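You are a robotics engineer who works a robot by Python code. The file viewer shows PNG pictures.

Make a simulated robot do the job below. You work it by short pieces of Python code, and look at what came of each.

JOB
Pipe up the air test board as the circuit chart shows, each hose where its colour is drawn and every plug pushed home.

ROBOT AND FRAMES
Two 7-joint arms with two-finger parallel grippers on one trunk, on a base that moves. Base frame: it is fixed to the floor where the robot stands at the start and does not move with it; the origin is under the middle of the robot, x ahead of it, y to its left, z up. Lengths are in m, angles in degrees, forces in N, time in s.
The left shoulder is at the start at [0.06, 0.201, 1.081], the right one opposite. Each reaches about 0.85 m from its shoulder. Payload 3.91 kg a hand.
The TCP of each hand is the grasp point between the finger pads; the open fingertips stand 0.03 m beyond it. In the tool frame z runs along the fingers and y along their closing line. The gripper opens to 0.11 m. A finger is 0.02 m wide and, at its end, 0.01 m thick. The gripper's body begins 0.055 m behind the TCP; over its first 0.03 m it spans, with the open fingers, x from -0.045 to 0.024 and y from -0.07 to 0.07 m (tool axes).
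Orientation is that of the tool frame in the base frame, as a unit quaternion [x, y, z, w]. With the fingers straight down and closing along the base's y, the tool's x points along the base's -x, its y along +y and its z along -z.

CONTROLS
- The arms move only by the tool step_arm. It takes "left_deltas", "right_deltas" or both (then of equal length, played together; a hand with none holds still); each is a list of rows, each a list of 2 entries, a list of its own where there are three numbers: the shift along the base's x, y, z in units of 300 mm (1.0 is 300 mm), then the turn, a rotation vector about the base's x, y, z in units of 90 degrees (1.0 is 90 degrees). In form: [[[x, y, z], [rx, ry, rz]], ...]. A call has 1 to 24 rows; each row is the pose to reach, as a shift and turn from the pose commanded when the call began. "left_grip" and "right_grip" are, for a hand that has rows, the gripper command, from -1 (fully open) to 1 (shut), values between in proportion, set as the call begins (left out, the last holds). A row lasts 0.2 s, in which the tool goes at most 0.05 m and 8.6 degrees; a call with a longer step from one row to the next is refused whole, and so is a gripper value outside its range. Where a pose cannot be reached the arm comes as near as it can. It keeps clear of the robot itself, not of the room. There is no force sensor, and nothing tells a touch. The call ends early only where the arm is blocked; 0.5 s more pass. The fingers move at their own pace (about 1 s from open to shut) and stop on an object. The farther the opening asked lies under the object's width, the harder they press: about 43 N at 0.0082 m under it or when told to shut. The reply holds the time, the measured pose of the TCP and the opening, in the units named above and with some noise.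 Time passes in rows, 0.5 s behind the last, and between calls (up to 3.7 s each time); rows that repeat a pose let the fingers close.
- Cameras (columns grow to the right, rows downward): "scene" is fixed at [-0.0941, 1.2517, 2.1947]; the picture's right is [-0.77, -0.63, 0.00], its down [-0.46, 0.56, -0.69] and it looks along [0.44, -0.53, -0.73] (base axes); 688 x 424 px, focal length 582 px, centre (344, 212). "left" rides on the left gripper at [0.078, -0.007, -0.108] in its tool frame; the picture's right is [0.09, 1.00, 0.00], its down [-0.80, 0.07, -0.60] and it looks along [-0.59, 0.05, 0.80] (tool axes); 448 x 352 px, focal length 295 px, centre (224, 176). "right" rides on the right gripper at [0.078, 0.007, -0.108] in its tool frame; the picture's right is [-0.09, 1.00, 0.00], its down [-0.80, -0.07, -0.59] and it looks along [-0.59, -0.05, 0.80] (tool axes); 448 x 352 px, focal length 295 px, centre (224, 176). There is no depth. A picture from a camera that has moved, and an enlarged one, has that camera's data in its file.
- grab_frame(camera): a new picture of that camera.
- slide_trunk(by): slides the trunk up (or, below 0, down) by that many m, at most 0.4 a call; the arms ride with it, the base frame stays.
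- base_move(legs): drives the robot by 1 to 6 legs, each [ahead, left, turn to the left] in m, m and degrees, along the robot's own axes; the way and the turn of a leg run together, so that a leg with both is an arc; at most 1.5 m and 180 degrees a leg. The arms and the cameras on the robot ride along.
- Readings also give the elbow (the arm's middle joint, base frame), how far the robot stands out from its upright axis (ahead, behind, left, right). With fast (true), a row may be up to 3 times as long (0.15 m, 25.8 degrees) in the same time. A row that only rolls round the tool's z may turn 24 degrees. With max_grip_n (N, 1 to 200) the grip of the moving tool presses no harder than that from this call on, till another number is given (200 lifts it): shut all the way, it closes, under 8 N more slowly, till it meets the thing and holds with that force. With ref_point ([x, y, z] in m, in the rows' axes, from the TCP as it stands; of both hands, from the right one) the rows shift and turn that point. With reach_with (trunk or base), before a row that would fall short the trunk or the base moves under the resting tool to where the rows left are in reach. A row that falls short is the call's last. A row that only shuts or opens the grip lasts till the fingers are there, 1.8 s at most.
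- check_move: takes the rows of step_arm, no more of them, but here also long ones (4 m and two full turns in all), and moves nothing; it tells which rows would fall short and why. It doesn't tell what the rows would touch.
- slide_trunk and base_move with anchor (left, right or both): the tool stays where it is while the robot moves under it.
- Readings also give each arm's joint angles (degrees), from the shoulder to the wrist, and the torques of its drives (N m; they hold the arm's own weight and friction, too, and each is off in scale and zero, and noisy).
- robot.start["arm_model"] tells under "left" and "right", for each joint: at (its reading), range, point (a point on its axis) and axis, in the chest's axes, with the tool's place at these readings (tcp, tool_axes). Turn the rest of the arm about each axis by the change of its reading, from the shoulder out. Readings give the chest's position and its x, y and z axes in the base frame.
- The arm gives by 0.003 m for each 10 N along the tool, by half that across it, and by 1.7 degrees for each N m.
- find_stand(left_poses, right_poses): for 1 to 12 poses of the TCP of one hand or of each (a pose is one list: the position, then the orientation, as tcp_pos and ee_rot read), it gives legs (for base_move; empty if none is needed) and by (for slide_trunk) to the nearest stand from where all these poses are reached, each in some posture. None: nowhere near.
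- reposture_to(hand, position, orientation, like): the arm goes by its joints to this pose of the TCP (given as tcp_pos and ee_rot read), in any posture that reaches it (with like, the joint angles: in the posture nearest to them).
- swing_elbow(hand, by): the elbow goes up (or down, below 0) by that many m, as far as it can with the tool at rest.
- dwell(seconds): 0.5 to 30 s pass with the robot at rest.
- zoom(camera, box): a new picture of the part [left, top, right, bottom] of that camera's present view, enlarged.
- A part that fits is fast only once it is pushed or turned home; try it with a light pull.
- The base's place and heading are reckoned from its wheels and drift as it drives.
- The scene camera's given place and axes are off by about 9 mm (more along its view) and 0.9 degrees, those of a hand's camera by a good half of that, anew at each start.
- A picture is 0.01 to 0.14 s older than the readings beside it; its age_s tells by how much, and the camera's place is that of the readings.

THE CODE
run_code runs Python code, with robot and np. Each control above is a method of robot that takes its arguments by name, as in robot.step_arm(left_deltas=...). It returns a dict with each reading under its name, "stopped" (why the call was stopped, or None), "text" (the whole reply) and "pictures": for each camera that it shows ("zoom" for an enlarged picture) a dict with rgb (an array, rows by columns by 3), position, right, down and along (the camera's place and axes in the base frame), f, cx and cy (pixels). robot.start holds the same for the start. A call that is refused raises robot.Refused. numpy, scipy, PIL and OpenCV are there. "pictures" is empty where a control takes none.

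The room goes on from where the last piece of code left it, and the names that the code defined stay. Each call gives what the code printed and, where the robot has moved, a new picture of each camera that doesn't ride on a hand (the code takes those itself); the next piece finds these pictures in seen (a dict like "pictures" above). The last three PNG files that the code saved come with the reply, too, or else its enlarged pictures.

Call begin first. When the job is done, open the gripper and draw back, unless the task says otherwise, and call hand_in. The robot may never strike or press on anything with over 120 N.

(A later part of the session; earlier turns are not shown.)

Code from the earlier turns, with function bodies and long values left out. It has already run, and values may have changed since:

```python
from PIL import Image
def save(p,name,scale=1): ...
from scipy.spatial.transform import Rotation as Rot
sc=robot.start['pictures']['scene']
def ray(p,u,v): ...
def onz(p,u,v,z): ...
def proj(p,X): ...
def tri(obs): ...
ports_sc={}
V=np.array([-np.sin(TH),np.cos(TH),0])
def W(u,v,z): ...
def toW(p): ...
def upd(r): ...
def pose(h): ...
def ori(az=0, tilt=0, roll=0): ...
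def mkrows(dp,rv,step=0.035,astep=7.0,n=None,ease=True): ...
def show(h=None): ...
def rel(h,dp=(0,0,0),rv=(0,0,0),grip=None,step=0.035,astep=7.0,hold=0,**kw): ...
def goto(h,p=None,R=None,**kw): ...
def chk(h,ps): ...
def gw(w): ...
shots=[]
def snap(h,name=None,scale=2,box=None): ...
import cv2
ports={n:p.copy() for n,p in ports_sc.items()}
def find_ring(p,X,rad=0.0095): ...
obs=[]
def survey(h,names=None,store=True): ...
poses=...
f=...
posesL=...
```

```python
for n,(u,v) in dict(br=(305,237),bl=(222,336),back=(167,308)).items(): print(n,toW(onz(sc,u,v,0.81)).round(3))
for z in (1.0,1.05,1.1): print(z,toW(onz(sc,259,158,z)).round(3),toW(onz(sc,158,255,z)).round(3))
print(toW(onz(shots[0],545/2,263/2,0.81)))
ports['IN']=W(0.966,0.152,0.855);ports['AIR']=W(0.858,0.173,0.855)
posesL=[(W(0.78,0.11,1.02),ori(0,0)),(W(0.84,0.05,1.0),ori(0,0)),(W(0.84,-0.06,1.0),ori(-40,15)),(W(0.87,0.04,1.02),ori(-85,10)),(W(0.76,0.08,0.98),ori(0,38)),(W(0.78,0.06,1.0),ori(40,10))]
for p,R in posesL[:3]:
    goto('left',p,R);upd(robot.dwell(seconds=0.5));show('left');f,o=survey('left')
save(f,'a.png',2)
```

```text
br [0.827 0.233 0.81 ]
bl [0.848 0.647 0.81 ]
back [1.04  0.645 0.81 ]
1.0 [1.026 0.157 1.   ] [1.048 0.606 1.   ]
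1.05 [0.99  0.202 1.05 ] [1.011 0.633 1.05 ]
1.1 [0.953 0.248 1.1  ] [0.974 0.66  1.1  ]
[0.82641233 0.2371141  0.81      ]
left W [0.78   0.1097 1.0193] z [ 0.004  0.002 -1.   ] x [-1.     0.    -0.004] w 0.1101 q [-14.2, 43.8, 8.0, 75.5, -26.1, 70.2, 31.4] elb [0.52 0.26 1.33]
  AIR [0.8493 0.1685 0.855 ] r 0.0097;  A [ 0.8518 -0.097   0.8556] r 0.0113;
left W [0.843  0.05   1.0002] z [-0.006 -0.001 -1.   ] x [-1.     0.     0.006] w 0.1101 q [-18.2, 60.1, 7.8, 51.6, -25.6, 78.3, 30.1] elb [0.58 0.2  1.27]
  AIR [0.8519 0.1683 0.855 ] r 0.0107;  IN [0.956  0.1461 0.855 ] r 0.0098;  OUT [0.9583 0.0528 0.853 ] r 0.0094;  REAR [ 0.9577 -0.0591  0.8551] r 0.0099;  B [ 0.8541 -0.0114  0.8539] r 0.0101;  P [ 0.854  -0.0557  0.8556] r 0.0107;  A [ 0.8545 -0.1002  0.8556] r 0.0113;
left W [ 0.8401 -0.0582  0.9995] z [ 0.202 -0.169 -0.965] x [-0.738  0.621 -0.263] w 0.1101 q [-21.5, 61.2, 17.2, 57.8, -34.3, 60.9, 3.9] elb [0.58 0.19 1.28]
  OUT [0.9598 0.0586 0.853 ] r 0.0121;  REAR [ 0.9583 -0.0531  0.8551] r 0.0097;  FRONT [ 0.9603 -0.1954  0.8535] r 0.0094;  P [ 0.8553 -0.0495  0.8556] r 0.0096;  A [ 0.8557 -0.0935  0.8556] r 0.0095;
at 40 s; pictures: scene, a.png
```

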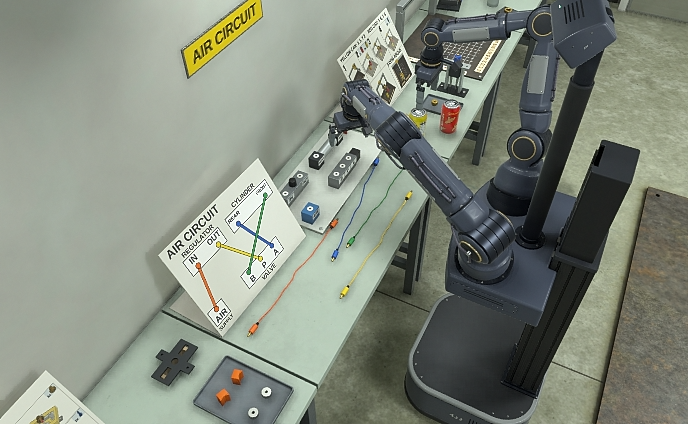

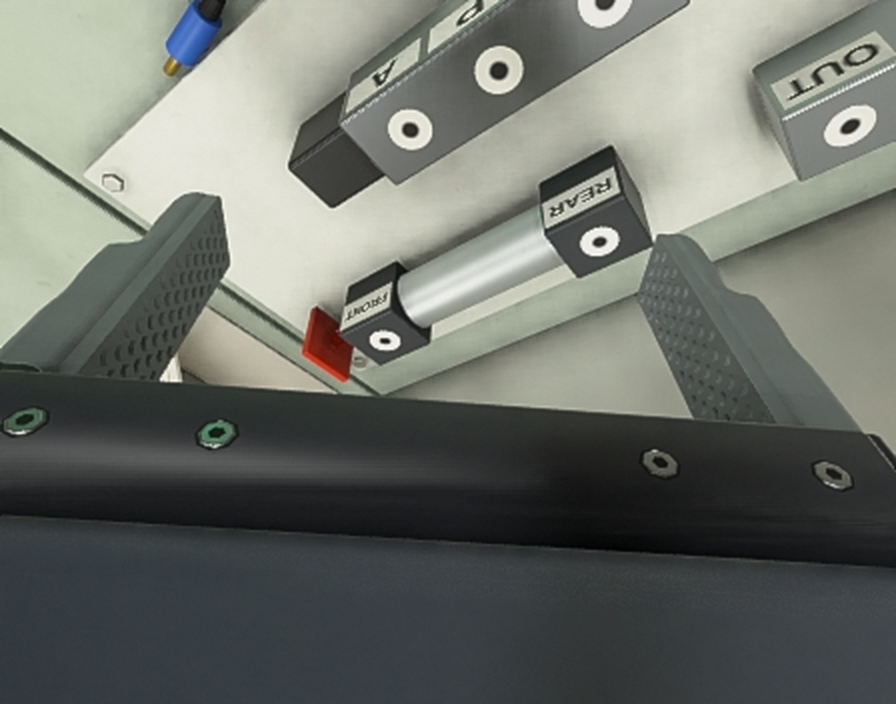

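```python
for p,R in posesL[3:]:
    goto('left',p,R);upd(robot.dwell(seconds=0.5));show('left');f,o=survey('left')
from scipy.optimize import least_squares
def corr(p,c):
    # c: 3 shift, 3 rot in the camera's own axes
    M=np.stack([p['right'],p['down'],p['along']],1)
    M2=M@Rot.from_rotvec(c[3:6]).as_matrix()
    q=dict(p);q['position']=np.array(p['position'])+M@c[:3];q['right'],q['down'],q['along']=M2.T
    if len(c)>6: q['f']=p['f']*(1+c[6])
    return q
names=list(ports)
def resid(x,nc=6,use=None):
    cal={'left':x[:nc],'right':x[nc:2*nc]};P=x[2*nc:].reshape(-1,3);out=[]
    for n,h,z,u,v in obs:
        q=corr(z,cal[h]);X=P[names.index(n)];d=(X-q['position'])@q['along']
        out+=list((proj(q,X)-[u,v])*d/q['f']*1000)
    for h in cal: out+=list(cal[h][:3]/0.005*0.3)+list(cal[h][3:6]/0.009*0.3)
    return np.array(out)
for nc in (7,6):
    x0=np.r_[np.zeros(2*nc),np.concatenate([ports[n] for n in names])]
    s=least_squares(resid,x0,args=(nc,),loss='soft_l1',f_scale=0.5)
    print(nc,'rms mm',np.sqrt(np.mean(s.fun[:-12]**2)),s.x[:2*nc].round(4))
    for n,X in zip(names,s.x[2*nc:].reshape(-1,3)): print(n,toW(X).round(4))
for (n,h,z,u,v),e in zip(obs,s.fun[:-12].reshape(-1,2)): print(h[0],n,e.round(1),end='; ')
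```

```text
left W [0.8688 0.0392 1.0194] z [ 0.016 -0.173 -0.985] x [-0.087  0.981 -0.174] w 0.1101 q [-9.5, 63.4, 27.3, 44.2, -34.3, 80.7, -54.5] elb [0.6  0.24 1.24]
  OUT [0.9632 0.0644 0.853 ] r 0.0115;  REAR [ 0.9631 -0.0458  0.8551] r 0.0098;  B [0.8593 0.0012 0.8539] r 0.0095;  P [ 0.8598 -0.0417  0.8556] r 0.0097;  A [ 0.8603 -0.0854  0.8556] r 0.0094;
left W [0.7582 0.0803 0.9806] z [ 0.614 -0.001 -0.789] x [-0.789 -0.003 -0.614] w 0.1101 q [-52.6, 42.4, -34.5, 110.6, -61.1, 12.3, 82.2] elb [0.44 0.15 1.38]
  AIR [0.849  0.1661 0.855 ] r 0.01;  IN [0.9485 0.145  0.855 ] r 0.0095;  OUT [0.9531 0.0548 0.853 ] r 0.0097;  B [ 0.8522 -0.0077  0.8539] r 0.0101;  P [ 0.8504 -0.0498  0.8556] r 0.0109;  A [ 0.8509 -0.0927  0.8556] r 0.0118;
left W [0.7798 0.0615 0.9994] z [ 0.133  0.111 -0.985] x [-0.761 -0.625 -0.173] w 0.1101 q [-33.5, 48.1, -12.0, 77.6, -21.0, 60.8, 74.6] elb [0.51 0.18 1.34]
  AIR [0.8533 0.1622 0.855 ] r 0.0094;  IN [0.9555 0.14   0.855 ] r 0.0097;  B [ 0.8563 -0.0149  0.8539] r 0.0111;
7 rms mm 0.5928868142189062 [ 0.0046  0.0075 -0.0017 -0.0096 -0.0061 -0.0065  0.0058  0.0029  0.0034
  0.0044  0.0001 -0.0045  0.0043  0.003 ]
AIR [0.8605 0.1726 0.8575]
IN [0.9655 0.1507 0.8581]
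OUT [0.9675 0.057  0.8577]
REAR [ 0.9692 -0.0567  0.8574]
FRONT [ 0.972  -0.2025  0.8566]
B [ 0.8629 -0.0079  0.8576]
P [ 0.8638 -0.0532  0.8575]
A [ 0.8645 -0.0984  0.8574]
6 rms mm 0.593059234586015 [ 0.0043  0.0073 -0.0002 -0.0101 -0.0054 -0.0064  0.0029  0.0034  0.0053
  0.0002 -0.0045  0.0042]
AIR [0.8605 0.1726 0.8575]
IN [0.9655 0.1508 0.8581]
OUT [0.9674 0.0569 0.8576]
REAR [ 0.9692 -0.0567  0.8573]
FRONT [ 0.9719 -0.2025  0.8566]
B [ 0.8629 -0.0079  0.8575]
P [ 0.8638 -0.0532  0.8575]
A [ 0.8644 -0.0984  0.8574]
l AIR [ 0.1 -2.3]; r REAR [ 0.4 -0. ]; r FRONT [0.5 0.1]; r P [0.4 0.1]; r A [0.4 0.1]; r REAR [0.4 0.2]; r FRONT [0.  0.5]; r P [0.2 0. ]; r A [0.  0.1]; r AIR [ 0.2 -0.7]; r IN [ 0.5 -0.9]; r OUT [ 0.8 -0.6]; r REAR [ 0.8 -0.4]; r B [ 0.7 -0.6]; r P [ 0.8 -0.3]; r A [ 0.8 -0.3]; r AIR [-1.   0.1]; r IN [-0.8  0.3]; r OUT [-0.4  0.3]; r REAR [-0.4  0.3]; r FRONT [-0.1  0.3]; r B [-0.3  0.3]; r P [-0.2  0.4]; r A [-0.2  0.4]; r OUT [1.4 0.6]; r REAR [1.4 0.3]; r FRONT [ 1.7 -0.1]; r B [1.2 0.4]; r P [1.3 0.5]; r A [1.5 0.4]; r IN [-0.3 -0.4]; r OUT [-0.4 -0.6]; r REAR [-0.3 -1. ]; r FRONT [-0.2 -1.4]; r B [-0.4 -0.9]; r P [-0.4 -0.8]; r A [-0.3 -0.9]; r OUT [-0.8  0.4]; r REAR [-0.7 -0.1]; r B [-0.6  0.1]; r P [-0.7  0.1]; r OUT [-0.6  0.2]; r REAR [-0.5  0.1]; r B [-0.4  0.1]; r P [-0.3  0.1]; r A [-0.2  0.1]; l AIR [0.  1.1]; l A [-0.   0.6]; l AIR [ 0.2 -0. ]; l IN [ 0.4 -0.3]; l OUT [ 0.8 -0.3]; l REAR [ 1.  -0.5]; l B [ 0.8 -0.2]; l P [ 1. -0.]; l A [ 1.3 -0. ]; l OUT [-0.2 -0.2]; l REAR [-0.7 -0.1]; l FRONT [-0.5 -0.3]; l P [-0.9 -0.1]; l A [-0.9 -0.2]; l OUT [0.2 0.3]; l REAR [0.2 0.6]; l B [-0.1  0.4]; l P [0.1 0.5]; l A [0.2 0.6]; l AIR [ 0.1 -0.2]; l IN [-0.   0.2]; l OUT [ 0.1 -0.1]; l B [-0.4 -0.5]; l P [-0.4 -0.5]; l A [-0.4 -0.6]; l AIR [-0.5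  0.4]; l IN [-0.2  0.5]; l B [-0.1  0.7];
at 48 s; pictures: scene, 165_zoom.png, 166_zoom.png, 167_zoom.png
```

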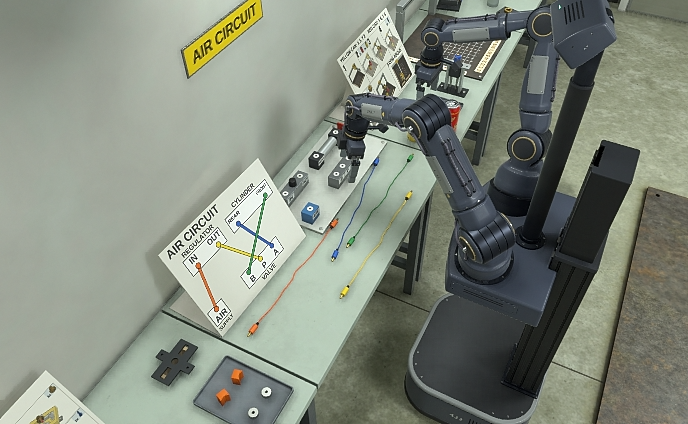

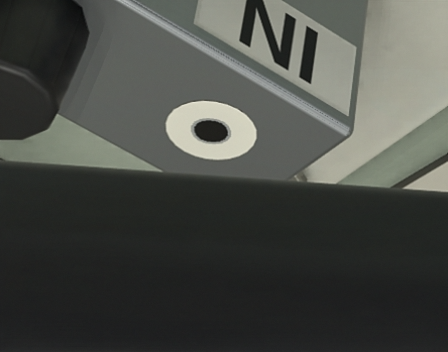

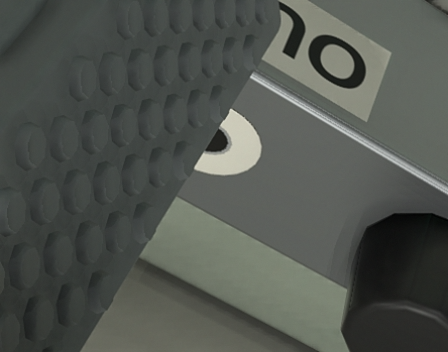

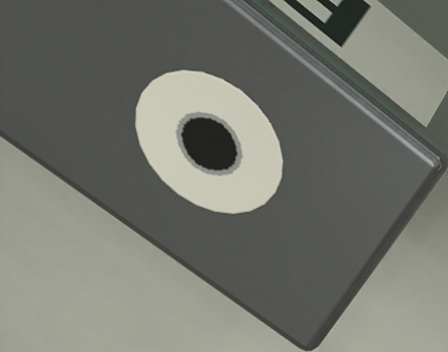

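```python
cal={'left':s.x[:6].copy(),'right':s.x[6:12].copy()}
for n,X in zip(names,s.x[12:].reshape(-1,3)): ports[n]=X.copy();ports[n][2]=0.8575
def csnap(h,name=None,scale=1,box=None):
    p=snap(h,name,scale,box)
    if h=='scene': return p
    q=corr(p,cal[h]);q['raw']=p;return q
def look(h,X,half=0.035,name=None,scale=1):
    full=csnap(h);c=proj(full,X);dist=(X-full['position'])@full['along']
    hw=max(37,half*full['f']/dist);hv=hw*352/448
    l=np.clip(c[0]-hw,0,448-2*hw);t=np.clip(c[1]-hv,0,352-2*hv)
    return csnap(h,name,scale,box=[l,t,l+2*hw,t+2*hv])
c0=corr(shots[0],cal['left']);c1=corr(shots[1],cal['right'])
for n,(u,v) in dict(o2=(432,178),b1=(630,88),g1=(516,41)).items(): print(n,toW(onz(c0,u/2,v/2,0.82)).round(4))
print('b2',toW(onz(c1,356/2,110/2,0.82)).round(4))
o2=onz(c0,216,89,0.82)
goto('left',W(0.77,0.15,0.93),ori(0,0));upd(robot.dwell(seconds=0.5))
v1=look('left',o2,0.04,'a.png',2)
goto('left',W(0.77,0.15,0.93),ori(-90,45));upd(robot.dwell(seconds=0.5));show('left')
v2=look('left',o2,0.04,'b.png',2)
csnap('left','c.png',2);
```

```text
o2 [0.7815 0.158  0.82  ]
b1 [0.7191 0.2656 0.82  ]
g1 [0.7014 0.1978 0.82  ]
b2 [ 0.7874 -0.1716  0.82  ]
left W [0.7708 0.152  0.9303] z [ 0.002 -0.707 -0.707] x [-0.001  0.707 -0.707] w 0.1101 q [38.1, 58.6, 50.5, 86.9, -21.2, 51.3, -81.0] elb [0.53 0.46 1.19]
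at 55 s; pictures: scene, a.png, b.png, c.png
```

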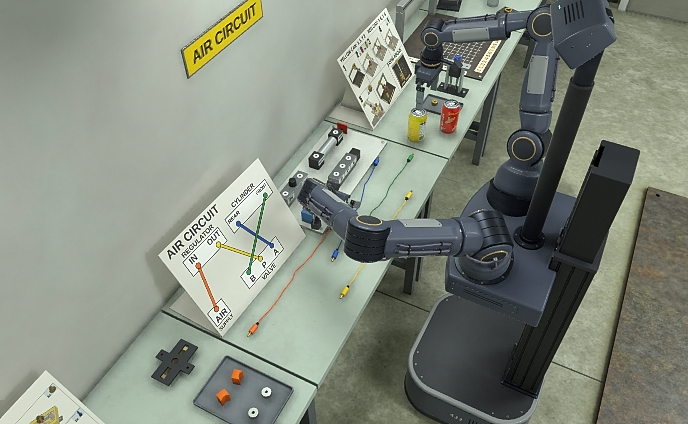

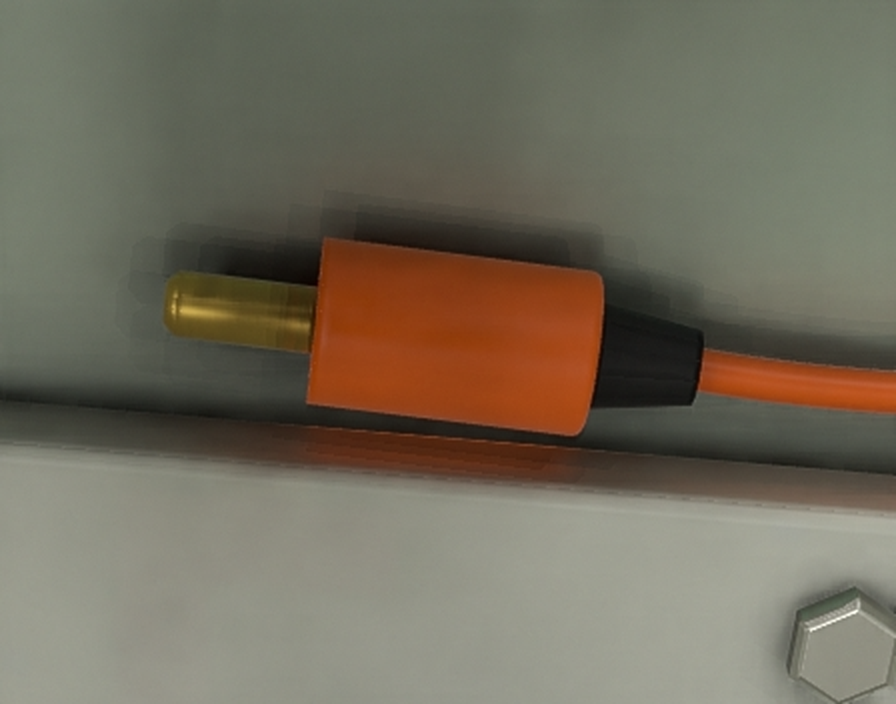

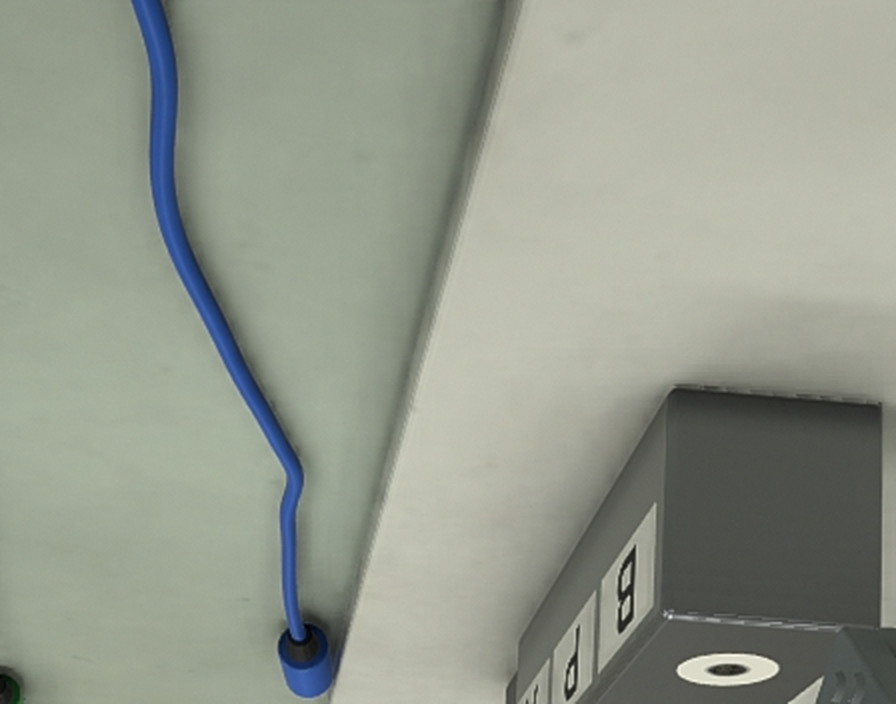

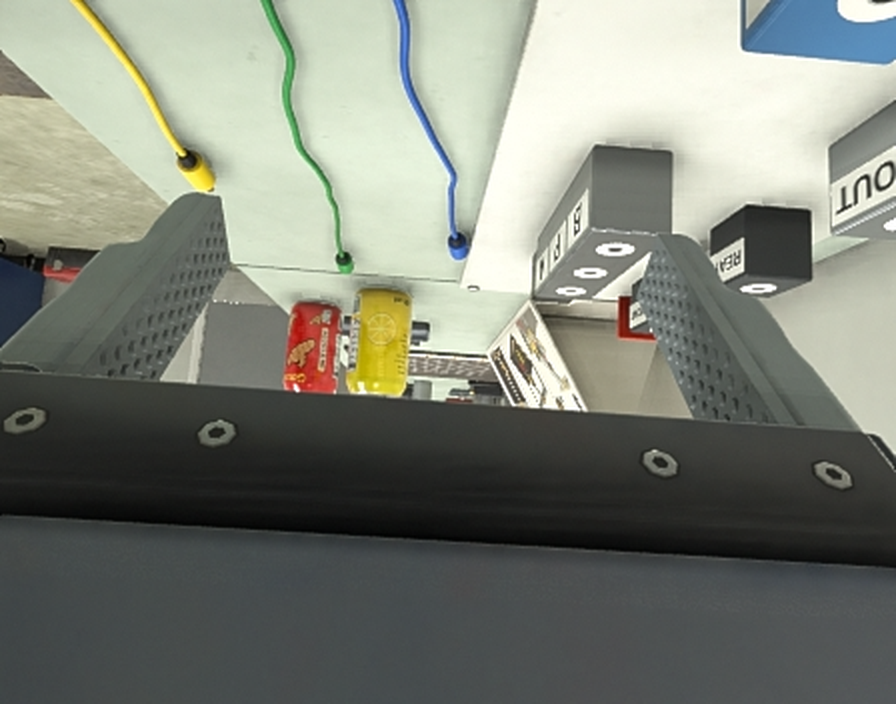

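```python
goto('left',W(0.72,0.16,0.98),ori(0,0));show('left')
def path(p0,R0,p1,R1,n=4):
    rv=(R1*R0.inv()).as_rotvec()
    return [(p0+(p1-p0)*i/n,Rot.from_rotvec(rv*i/n)*R0) for i in range(1,n+1)]
for h in ('left','right'):
    for n,(u,v,az) in dict(o1=(0.80,0.59,-90),o2=(0.78,0.158,90),b1=(0.719,0.266,-90),b2=(0.787,-0.172,90),g1=(0.70,0.198,-90),g2=(0.69,-0.25,90),y1=(0.63,0.37,-90),y2=(0.62,-0.07,90)).items():
        if h=='right' and v>0.3: continue
        print(h,n,chk(h,[(W(u,v,0.95),ori(az,-45)),(W(u,v,0.84),ori(az,-45))]))
```

```text
left W [0.7191 0.1577 0.9782] z [ 0.  0. -1.] x [-1.     0.006  0.   ] w 0.1101 q [-10.8, 35.3, 4.4, 95.7, -26.4, 57.1, 30.3] elb [0.49 0.29 1.35]
left o1 every row is in reach
left o2 every row is in reach
left b1 every row is in reach
left b2 every row is in reach
left g1 every row is in reach
left g2 every row is in reach
left y1 every row is in reach
left y2 every row is in reach
right o2 right hand would fall short: row 1, 2 (row 1: the arm would meet the other arm; short by 0.177 m and 39.0 degrees; no clear posture reaches the last pose from here; it does with the base 0.2 m ahead and 0.0 to the left; with reach_with the robot looks for a place from which the rows are in reach)
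right b1 right hand would fall short: row 1, 2 (row 1: the arm would meet the other arm; short by 0.164 m and 29.0 degrees; the last pose is in reach with the trunk moved by -0.45 m; with reach_with the robot looks for a place from which the rows are in reach)
right b2 every row is in reach
right g1 right hand would fall short: row 1, 2 (row 1: the arm would meet the other arm; short by 0.082 m and 17.0 degrees; the last pose is in reach with the trunk moved by -0.5 m; with reach_with the robot looks for a place from which the rows are in reach)
right g2 every row is in reach
right y2 every row is in reach
at 58 s; pictures: scene
```

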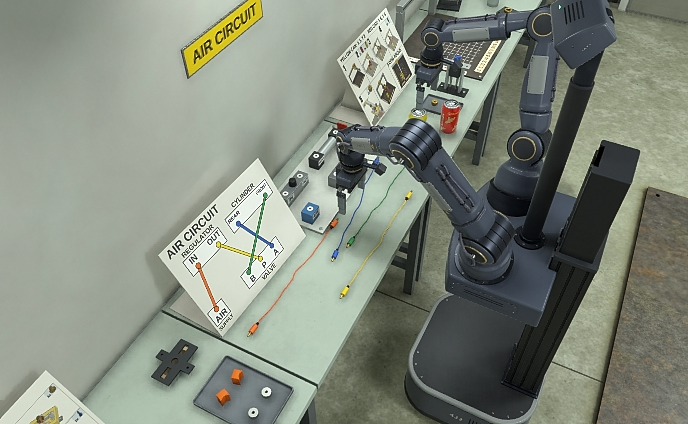

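```python
b1=W(0.719,0.266,0.82)
goto('left',W(0.66,0.25,0.90),ori(0,20));upd(robot.dwell(seconds=0.5))
w1=look('left',b1,0.04,'a.png',2)
goto('left',W(0.70,0.25,0.95),ori(-45,-15))
goto('left',W(0.715,0.25,0.91),ori(-90,-45));upd(robot.dwell(seconds=0.5));show('left')
w2=look('left',b1,0.04,'b.png',2)
csnap('left','c.png',2);
```

```text
left W [0.7141 0.2486 0.9098] z [ 0.003  0.708 -0.707] x [0.002 0.707 0.708] w 0.1101 q [-12.0, 53.4, 4.4, 96.5, -67.2, 78.3, -28.8] elb [0.56 0.25 1.29]
at 65 s; pictures: scene, a.png, b.png, c.png
```

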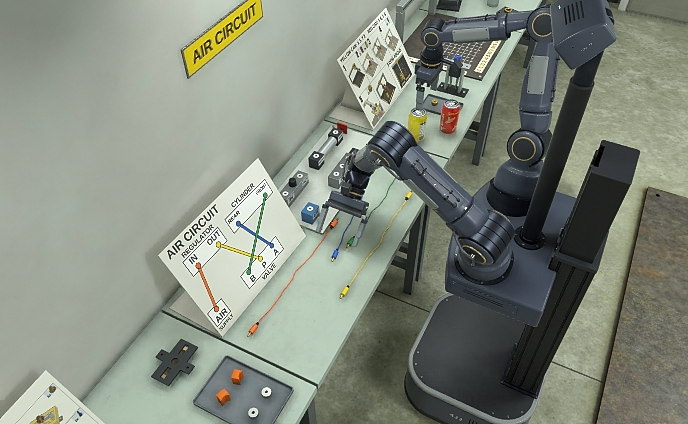

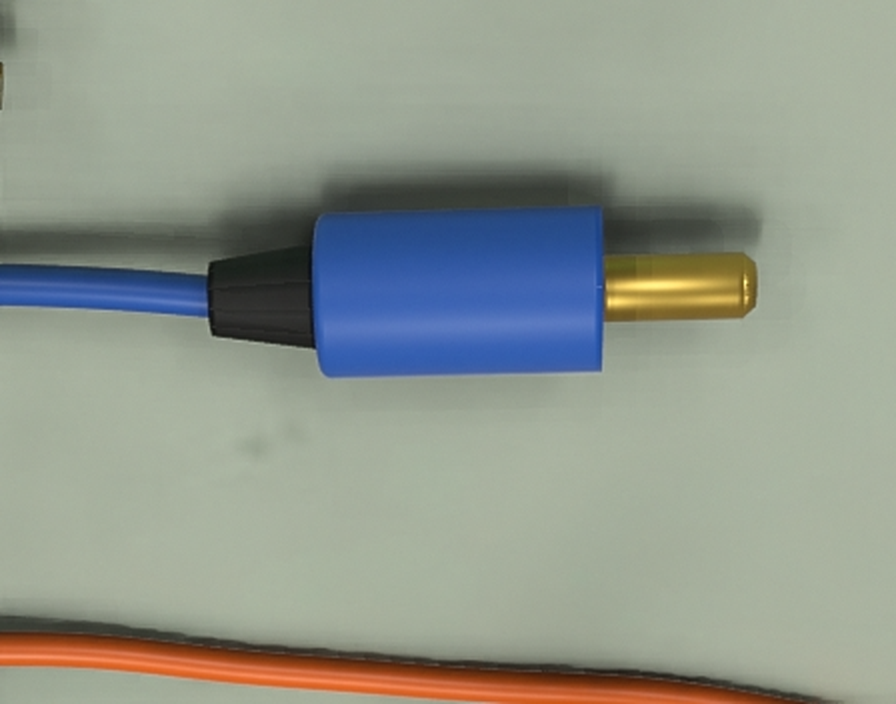

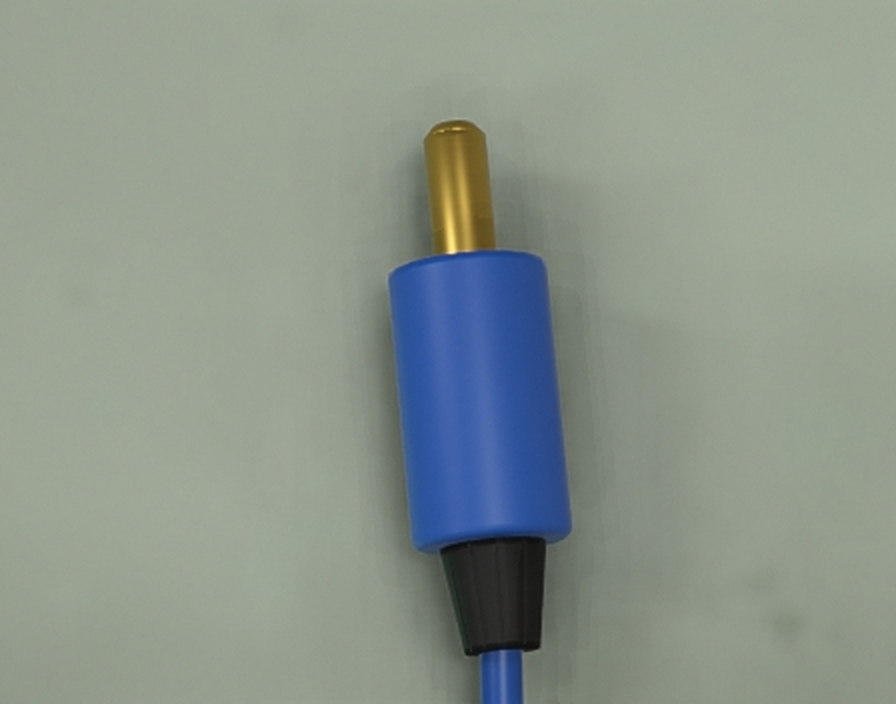

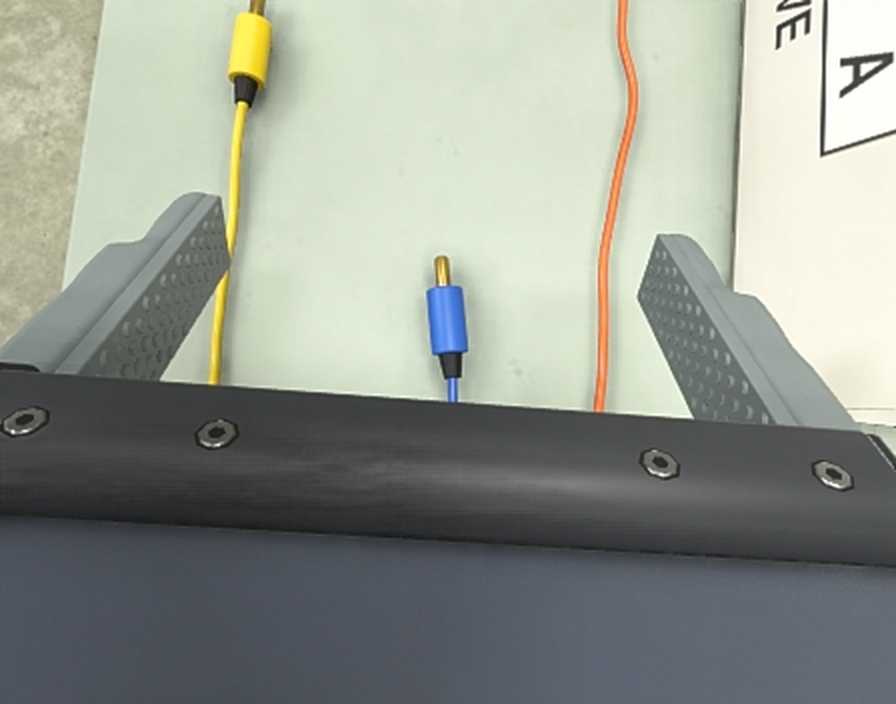

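```python
T,e=tri([(w1,756/2,286/2),(w2,454/2,126/2)]);print('tip',toW(T).round(4),e)
Bk,e=tri([(w1,208/2,298/2),(w2,502/2,648/2)]);print('boot',toW(Bk).round(4),e)
F,e=tri([(w1,602/2,289/2),(w2,466/2,266/2)]);print('face',toW(F).round(4),e)
K,e=tri([(w1,316/2,295/2),(w2,493/2,538/2)]);print('back',toW(K).round(4),e)
print(np.linalg.norm(T-F),np.linalg.norm(F-K),np.linalg.norm(K-Bk))
d=(F-w1['position'])@w1['along'];print('dia',165/2*d/w1['f'],'pin',66/2*d/w1['f'],'hose',42/2*d/w1['f'])
# speck on table
print(toW(tri([(w1,258/2,445/2),(w2,787/2,622/2)])[0]),tri([(w1,258/2,445/2),(w2,787/2,622/2)])[1])
# board edge
print('bolt',toW(tri([(v1,845/2,652/2),(c0,491/2,224/2)])[0]))
for uv in [(450,428),(450,480),(450,495)]: print([toW(onz(v1,uv[0]/2,uv[1]/2,z)).round(4) for z in (0.81,0.818,0.82)])
print(toW(onz(v1,458/2,337/2,0.8175)))
```

```text
tip [0.7183 0.2923 0.8083] [array([-7.4, -2.7]), array([ 1.1, -7.7])]
boot [0.7261 0.2425 0.8084] [array([-5.1, -1.4]), array([ 1.2, -5.3])]
face [0.7203 0.2786 0.8084] [array([-6.3, -2.2]), array([ 1.1, -6.6])]
back [0.7246 0.2526 0.8083] [array([-4.7, -1.4]), array([ 1.1, -4.9])]
0.013935577895366544 0.026309052366595254 0.010235435446282377
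dia 0.015270800085451158 pin 0.006108320034180463 hose 0.0038871127490239313
[0.7538776  0.24804751 0.80057159] [array([-6.1, -1.7]), array([ 1.4, -6.7])]
bolt [0.80720017 0.19852827 0.82101167]
[array([0.7923, 0.159 , 0.81  ]), array([0.7891, 0.1586, 0.818 ]), array([0.7883, 0.1585, 0.82  ])]
[array([0.7975, 0.1596, 0.81  ]), array([0.7941, 0.1591, 0.818 ]), array([0.7932, 0.159 , 0.82  ])]
[array([0.799 , 0.1597, 0.81  ]), array([0.7956, 0.1593, 0.818 ]), array([0.7947, 0.1592, 0.82  ])]
[0.78067723 0.15839946 0.8175    ]
at 65 s; pictures: none, as the robot has not moved
```

```python
from PIL import ImageDraw
def toolcam(p):
    # camera in tool frame, from the nominal mount
    return p
NOM={}
for h in ('left','right'):
    Ms=[];ts=[]
    for p in shots:
        if p['h']==h:
            P,R=p['pose'];M=np.stack([p['right'],p['down'],p['along']],1)
            Ms.append(R.inv().as_matrix()@M);ts.append(R.inv().apply(p['position']-P))
    NOM[h]=(np.median(ts,0),Rot.from_matrix(np.array(Ms)).mean().as_matrix())
    print(h,NOM[h][0].round(5),NOM[h][1].T.round(4),np.std(ts,0))
def toolpose(q):
    # the tool's pose that belongs to a picture
    p=q.get('raw',q);t,M0=NOM[p['h']];M=np.stack([p['right'],p['down'],p['along']],1)
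    Rm=Rot.from_matrix(M@M0.T);return np.array(p['position'])-Rm.apply(t),Rm
def draw(q,pts,name,scale=2,lines=()):
    im=Image.fromarray(np.asarray(q['rgb']).astype(np.uint8)).resize((q['rgb'].shape[1]*scale,q['rgb'].shape[0]*scale),Image.LANCZOS);d=ImageDraw.Draw(im)
    for X in pts:
        u,v=proj(q,X)*scale;d.line([u-6,v,u+6,v],fill=(255,0,255));d.line([u,v-6,u,v+6],fill=(255,0,255))
    for L in lines:
        d.line([tuple(proj(q,X)*scale) for X in L],fill=(255,0,255))
    im.save(name)
for box,nm in (([70,85,145,145],'a.png'),([295,105,370,165],'b.png')):
    q=csnap('left',box=box);P,R=toolpose(q)
    draw(q,[P+R.apply([sx*0.01,sy*0.055,0.03]) for sx in (-1,1) for sy in (-1,1)],nm)
    globals()['fq'+nm[0]]=q
```

```text
left [ 0.07832 -0.00702 -0.10867] [[ 8.820e-02  9.961e-01  7.000e-04]
 [-8.014e-01  7.130e-02 -5.938e-01]
 [-5.916e-01  5.180e-02  8.046e-01]] [0.00088548 0.00062367 0.00116924]
right [ 0.07784  0.00656 -0.1086 ] [[-0.0879  0.9961 -0.    ]
 [-0.8012 -0.0707 -0.5942]
 [-0.5919 -0.0522  0.8043]] [0.00066013 0.00082357 0.0005793 ]
at 65 s; pictures: a.png, b.png
```

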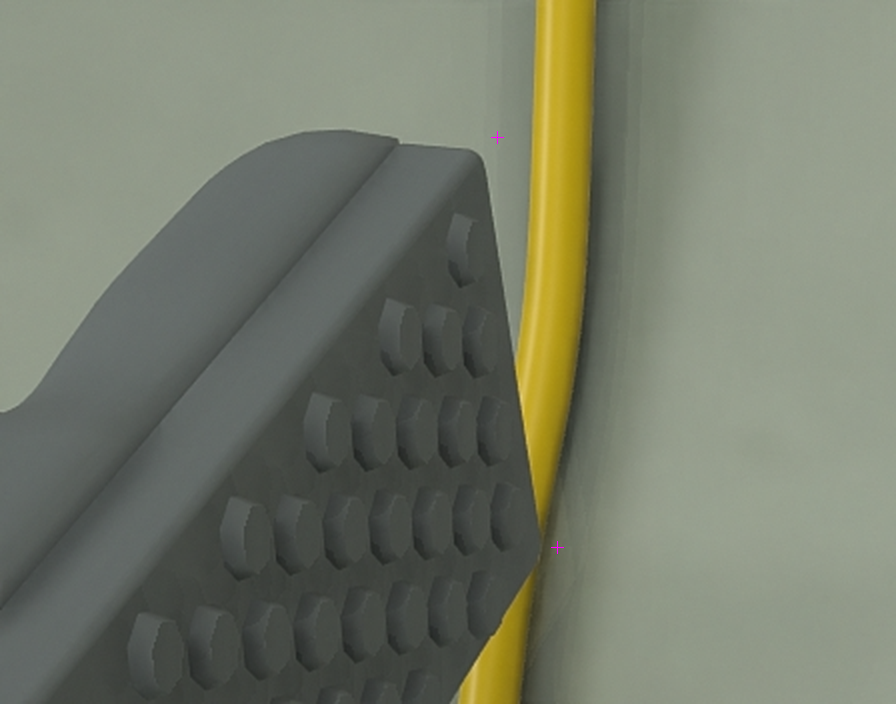

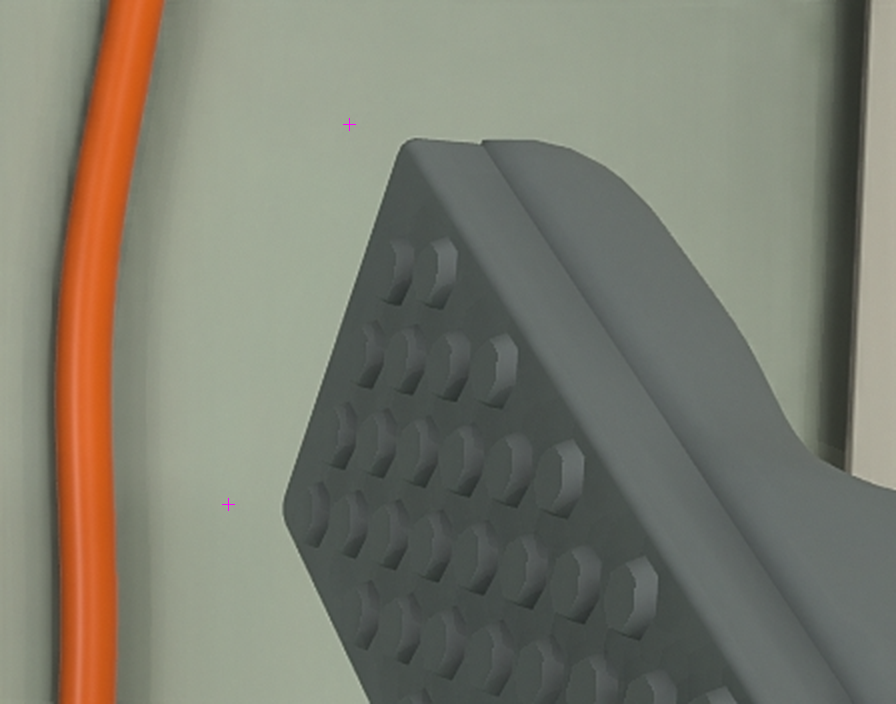

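```python
last=None
for p in shots:
    if p['h']=='scene': continue
    P,R=p['pose'];M=np.stack([p['right'],p['down'],p['along']],1)
    t=R.inv().apply(p['position']-P)
    key=(p['h'],tuple(P))
    if key!=last or p['id']<12:
        dr=np.degrees(Rot.from_matrix(R.inv().as_matrix()@M@NOM[p['h']][1].T).as_rotvec())
        print(p['id'],p['h'],(t*1000).round(1),dr.round(2),p['position'],p['age_s'])
    last=key
```

```text
0 left [  77.7   -6.3 -110.6] [-0.03 -0.05  0.05] [0.5971 0.2806 1.1723] 0.028
1 right [  78.1    5.7 -108.6] [-0.01  0.09  0.03] [0.7083 0.0298 1.1694] 0.044
2 right [  78.1    5.7 -108.6] [-0.01  0.09  0.03] [0.7083 0.0298 1.1694] 0.044
3 left [  77.7   -6.3 -110.6] [-0.03 -0.05  0.05] [0.5971 0.2806 1.1723] 0.028
4 right [  78.1    5.7 -108.6] [-0.01  0.09  0.03] [0.7083 0.0298 1.1694] 0.044
5 left [  77.7   -6.3 -110.6] [-0.03 -0.05  0.05] [0.5971 0.2806 1.1723] 0.028
6 left [  77.7   -6.3 -110.6] [-0.03 -0.05  0.05] [0.5971 0.2806 1.1723] 0.028
7 left [  77.7   -6.3 -110.6] [-0.03 -0.05  0.05] [0.5971 0.2806 1.1723] 0.028
8 left [  77.7   -6.3 -110.6] [-0.03 -0.05  0.05] [0.5971 0.2806 1.1723] 0.028
9 right [  78.1    5.7 -108.6] [-0.01  0.09  0.03] [0.7083 0.0298 1.1694] 0.044
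10 right [  78.1    5.7 -108.6] [-0.01  0.09  0.03] [0.7083 0.0298 1.1694] 0.044
11 right [  78.1    5.7 -108.6] [-0.01  0.09  0.03] [0.7083 0.0298 1.1694] 0.044
16 right [  78.5    7.2 -107.6] [0.04 0.02 0.13] [0.7599 0.0401 1.0982] 0.052
23 right [  77.8    7.2 -109.5] [ 0.04 -0.1   0.05] [0.7315 0.2176 1.1078] 0.044
31 right [  78.5    5.4 -108.1] [-0.15 -0.1  -0.04] [0.6159 0.1863 1.0468] 0.051
40 right [  77.8    5.1 -108.1] [ 0.11 -0.05  0.02] [0.6399 0.0092 1.0021] 0.025
47 right [  76.4    6.6 -108.7] [-0.01  0.15 -0.14] [ 0.7785 -0.0843  1.0652] 0.022
56 right [  77.8    7.4 -107.7] [-0.02 -0.06 -0.1 ] [ 8.6310e-01 -4.0000e-04  1.0937e+00] 0.043
62 right [  77.8    6.8 -108.9] [0.05 0.   0.08] [0.746  0.2285 1.0936] 0.045
68 left [  78.8   -7.5 -107.7] [-0.03  0.08 -0.12] [0.6659 0.2409 1.1267] 0.05
75 left [  78.6   -7.  -109.5] [0.01 0.04 0.  ] [0.7407 0.1961 1.1102] 0.023
83 left [  78.3   -7.7 -108.7] [-0.04 -0.08 -0.02] [0.7393 0.1547 1.0837] 0.034
90 left [  78.4   -7.9 -108.6] [ 0.09 -0.05 -0.01] [0.8081 0.3029 1.1127] 0.027
96 left [  76.2   -6.7 -107.4] [0.06 0.05 0.  ] [0.6045 0.199  1.0186] 0.041
104 left [  77.4   -7.5 -110.3] [-0.09  0.04 -0.04] [0.6975 0.1381 1.0946] 0.033
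109 left [  78.6   -5.3 -109.5] [-0.01 -0.04  0.17] [0.6499 0.2787 1.0404] 0.043
111 left [  76.8   -7.2 -106.5] [-0.03 -0.05  0.14] [0.6911 0.4294 0.9513] 0.042
114 left [  76.8   -6.4 -108.7] [-0.04 -0.   -0.01] [0.4905 0.3491 0.9791] 0.04
116 left [  77.4   -6.2 -110. ] [ 0.08 -0.02  0.07] [0.6478 0.3632 1.0423] 0.031
at 65 s; pictures: none, as the robot has not moved
```

```python
NOM={'left':(np.array([0.078,-0.007,-0.1085]),NOM['left'][1]),'right':(np.array([0.078,0.007,-0.1085]),NOM['right'][1])}
def blend(p,w):
    # w: weight of the TCP reading
    P,R=p['pose'];t,M0=NOM[p['h']]
    M=np.stack([p['right'],p['down'],p['along']],1);Ra=Rot.from_matrix(M);Rb=Rot.from_matrix(R.as_matrix()@M0)
    Rm=Rot.from_rotvec((Rb*Ra.inv()).as_rotvec()*w)*Ra
    q=dict(p);q['position']=(1-w)*np.array(p['position'])+w*(P+R.apply(t));q['right'],q['down'],q['along']=Rm.as_matrix().T
    return q
obs0=list(obs)
for w in (0,0.25,0.5,0.75,1):
    obs=[(n,h,blend(z,w),u,v) for n,h,z,u,v in obs0[5:]]
    x0=np.r_[np.zeros(12),np.concatenate([ports[n] for n in names])]
    s=least_squares(resid,x0,args=(6,),loss='soft_l1',f_scale=0.5)
    print(w,'rms mm',np.sqrt(np.mean(s.fun[:-12]**2)).round(3),s.x[:12].round(4),toW(s.x[12:].reshape(-1,3)[6]).round(4))
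obs=obs0
for i in range(4):
    r=upd(robot.dwell(seconds=0.5));p=snap('left');print(r['left_tcp_pos'],r['left_ee_rot'],p['position'],p['along'])
for i in range(4):
    r=rel('left');p=snap('left');print(r['left_tcp_pos'],r['left_ee_rot'],p['position'],p['along'])
```

```text
0 rms mm 0.584 [ 0.0044  0.0068 -0.0003 -0.0121 -0.0056 -0.0065  0.0034  0.0032  0.0055
 -0.0006 -0.0062  0.0037] [ 0.8638 -0.0531  0.8577]
0.25 rms mm 0.479 [ 0.0038  0.0064  0.0001 -0.0128 -0.0041 -0.0068  0.0033  0.0033  0.0059
  0.0005 -0.0059  0.0029] [ 0.8639 -0.0531  0.8574]
0.5 rms mm 0.414 [ 0.0034  0.006   0.0006 -0.0132 -0.0029 -0.0073  0.0033  0.0036  0.0064
  0.0019 -0.0057  0.0021] [ 0.864  -0.053   0.8571]
0.75 rms mm 0.4 [ 0.0032  0.0056  0.0013 -0.0133 -0.0024 -0.0082  0.0033  0.0038  0.0071
  0.0034 -0.0059  0.0012] [ 0.8642 -0.053   0.8569]
1 rms mm 0.443 [ 0.0032  0.0052  0.002  -0.0135 -0.0022 -0.0091  0.0035  0.0038  0.0081
  0.0045 -0.0066  0.0002] [ 0.8643 -0.0529  0.8565]
[0.6495, 0.3872, 0.9098] [0.585, 0.715, 0.243, -0.296] [0.6478 0.3632 1.0423] [ 0.0206  0.1579 -0.9872]
[0.6495, 0.3872, 0.9098] [0.585, 0.715, 0.243, -0.296] [0.6478 0.3632 1.0423] [ 0.0205  0.1579 -0.9872]
[0.6495, 0.3872, 0.9098] [0.585, 0.715, 0.243, -0.296] [0.6478 0.3632 1.0423] [ 0.0205  0.1579 -0.9872]
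[0.6495, 0.3872, 0.9098] [0.585, 0.715, 0.243, -0.296] [0.6478 0.3632 1.0423] [ 0.0205  0.1579 -0.9872]
[0.6495, 0.3872, 0.9098] [0.585, 0.715, 0.243, -0.296] [0.6478 0.3632 1.0423] [ 0.0205  0.1579 -0.9872]
[0.6495, 0.3872, 0.9098] [0.585, 0.715, 0.243, -0.296] [0.6478 0.3632 1.0423] [ 0.0205  0.1579 -0.9872]
[0.6495, 0.3872, 0.9098] [0.585, 0.715, 0.243, -0.296] [0.6478 0.3632 1.0423] [ 0.0205  0.1579 -0.9872]
[0.6495, 0.3872, 0.9098] [0.585, 0.715, 0.243, -0.296] [0.6478 0.3632 1.0423] [ 0.0205  0.1579 -0.9872]
at 68 s; pictures: scene
```

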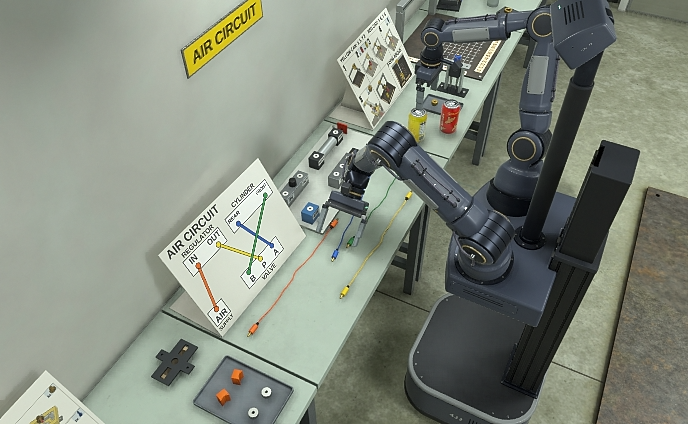

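```python
goto('left',W(0.68,0.30,1.0),ori(-30,0))
goto('right',W(0.77,-0.17,0.95),ori(0,0));upd(robot.dwell(seconds=0.5));show()
fqr=[]
for box,nm in (([65,115,140,175],'a.png'),([310,95,385,155],'b.png')):
    q=csnap('right',box=box);P,R=toolpose(q)
    draw(q,[P+R.apply([sx*0.01,sy*0.055,0.03]) for sx in (-1,1) for sy in (-1,1)],nm);fqr.append(q)
x1=look('right',W(0.787,-0.16,0.808),0.06,'c.png',2)
```

```text
left W [0.6804 0.3008 0.9996] z [-0.006  0.    -1.   ] x [-0.867  0.499  0.006] w 0.1101 q [11.0, 21.5, 9.8, 102.7, -27.8, 58.9, -16.5] elb [0.42 0.36 1.37]
right W [ 0.7684 -0.1708  0.953 ] z [ 0.002 -0.004 -1.   ] x [-1.    -0.008 -0.002] w 0.11 q [1.4, 40.3, 7.3, 86.7, -29.7, 58.4, 20.7] elb [ 0.52 -0.26  1.32]
at 73 s; pictures: scene, a.png, b.png, c.png
```

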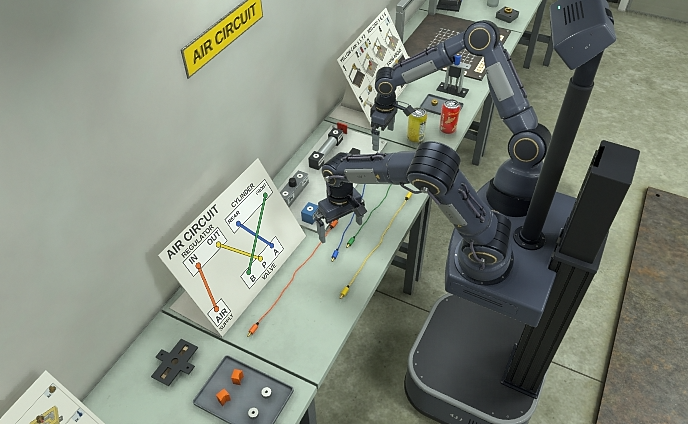

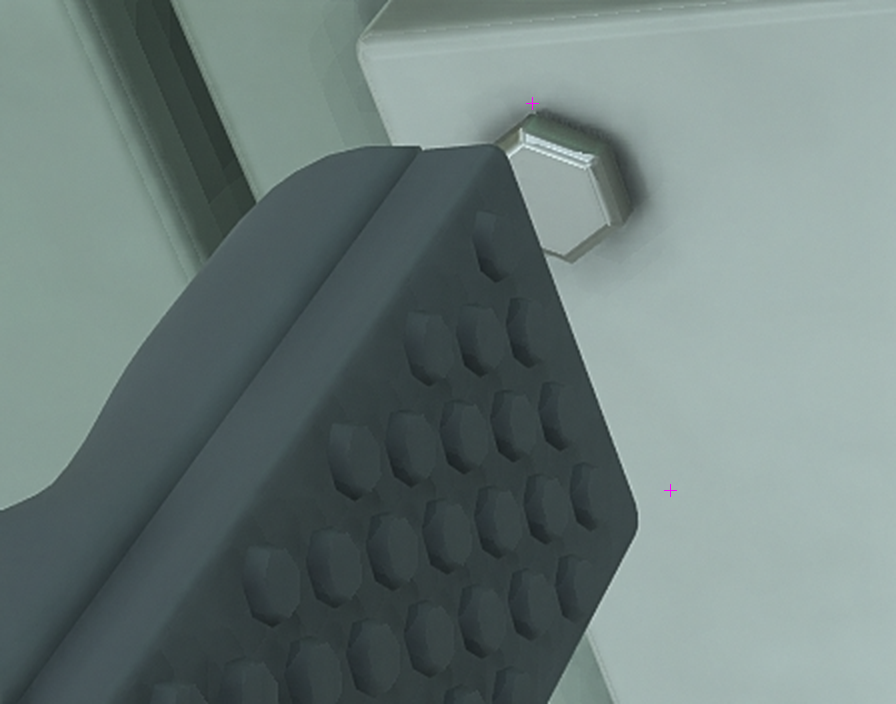

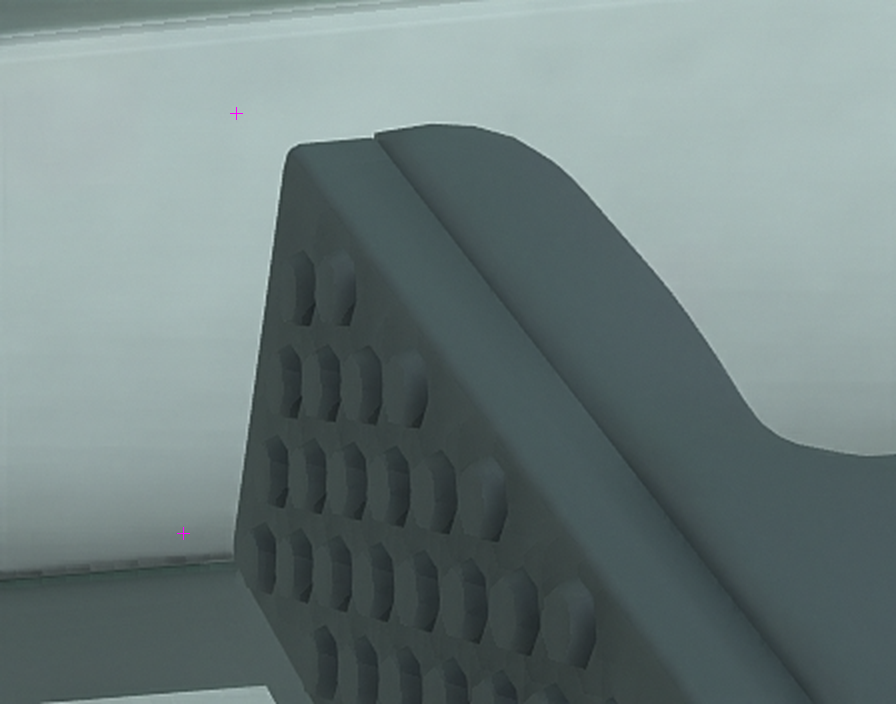

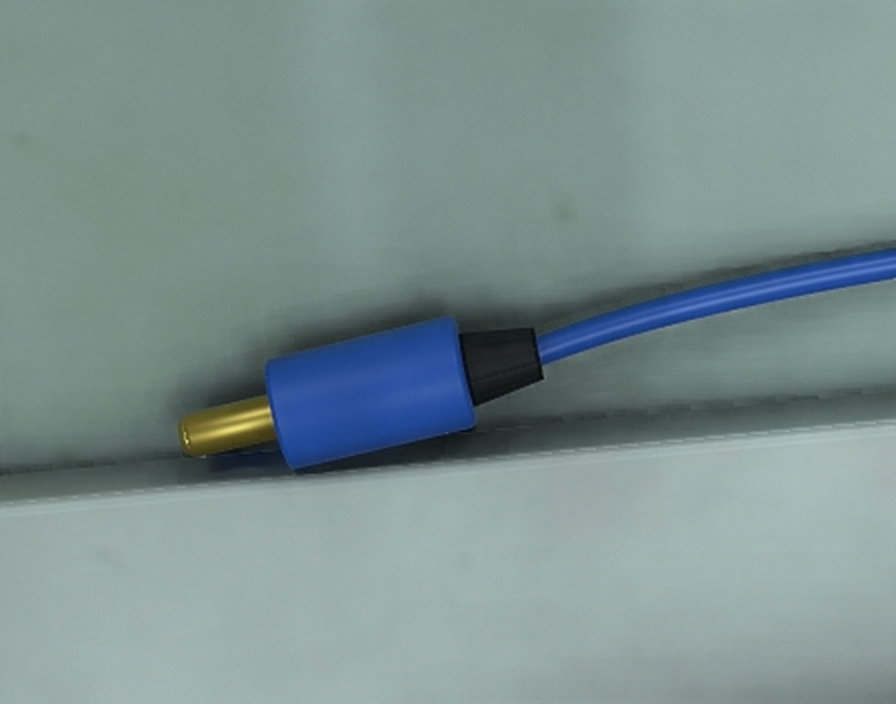

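```python
fing=[('left',fqa,(1,-1),483,150),('left',fqa,(-1,-1),542,560),('left',fqb,(1,1),404,137),('left',fqb,(-1,1),280,514),
      ('right',fqr[0],(1,-1),505,143),('right',fqr[0],(-1,-1),643,526),('right',fqr[1],(1,1),288,146),('right',fqr[1],(-1,1),232,562)]
obsb=[(n,h,blend(z,0.65),u,v) for n,h,z,u,v in obs0[5:]]
extra=[[(w1,756/2,286/2),(w2,454/2,126/2)],[(w1,208/2,298/2),(w2,502/2,648/2)],[(w1,258/2,445/2),(w2,787/2,622/2)]]
def intool(p,c):
    t,M0=NOM[p['h']];q=dict(p);q['position']=t;q['right'],q['down'],q['along']=M0.T
    return corr(q,c)
def resid2(x,free=True):
    cal={'left':x[:6],'right':x[6:12]};P=x[12:36].reshape(-1,3);hw,tz=x[36:38];E=x[38:].reshape(-1,3);out=[]
    for n,h,z,u,v in obsb:
        q=corr(z,cal[h]);X=P[names.index(n)];d=(X-q['position'])@q['along']
        out+=list((proj(q,X)-[u,v])*d/q['f']*1000*0.5)
    for X,oo in zip(E,extra):
        for p,u,v in oo:
            q=corr(blend(p['raw'],0.65),cal['left']);d=(X-q['position'])@q['along']
            out+=list((proj(q,X)-[u,v])*d/q['f']*1000*0.6)
    for h,p,(sx,sy),u,v in fing:
        q=intool(p['raw'],cal[h]);X=np.array([sx*0.01,sy*hw,tz]);d=(X-q['position'])@q['along']
        out+=list((proj(q,X)-[u/2,v/2])*d/q['f']*1000*2)
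    out+=[(hw-0.055)/0.0007*0.5,(tz-0.03)/0.0005*0.5]
    for h in cal: out+=list(cal[h][:3]/0.005*0.5)+list(cal[h][3:6]/0.009*0.5)
    return np.array(out)
x0=np.r_[np.zeros(12),np.concatenate([ports[n] for n in names]),0.055,0.03,T,Bk,W(0.754,0.248,0.8)]
s=least_squares(resid2,x0,x_scale=0.001)
no=len(obsb)*2
print('ports rms',np.sqrt(np.mean((s.fun[:no]*2)**2)),'extra',(s.fun[no:no+12]/0.6).round(2),'fing',(s.fun[no+12:no+28]/2).round(2))
print(s.x[:12].round(4),s.x[36:38])
for n,X in zip(names,s.x[12:36].reshape(-1,3)): print(n,toW(X).round(4))
print([toW(X).round(4) for X in s.x[38:].reshape(-1,3)])
```

```text
ports rms 0.45682790419391145 extra [-0.09 -0.03  0.01 -0.09  0.34  0.08 -0.07  0.35 -0.04 -0.01  0.01 -0.04] fing [-0.04 -0.14  0.05 -0.01  0.08 -0.03 -0.08  0.23 -0.08 -0.25  0.11 -0.04
 -0.   -0.07 -0.09  0.17]
[ 0.0025  0.0063  0.0008 -0.0119 -0.001  -0.0045  0.0024  0.0011  0.0067
 -0.0048 -0.004   0.0034] [0.05601764 0.02971258]
AIR [0.8605 0.1722 0.8564]
IN [0.9653 0.1504 0.8574]
OUT [0.9675 0.0567 0.8568]
REAR [ 0.9694 -0.0567  0.8565]
FRONT [ 0.9723 -0.2022  0.8561]
B [ 0.8631 -0.0081  0.8565]
P [ 0.864  -0.0532  0.8564]
A [ 0.8648 -0.0984  0.8563]
[array([0.7173, 0.2922, 0.8082]), array([0.7249, 0.2427, 0.8084]), array([0.7526, 0.2483, 0.8005])]
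at 73 s; pictures: none, as the robot has not moved
```

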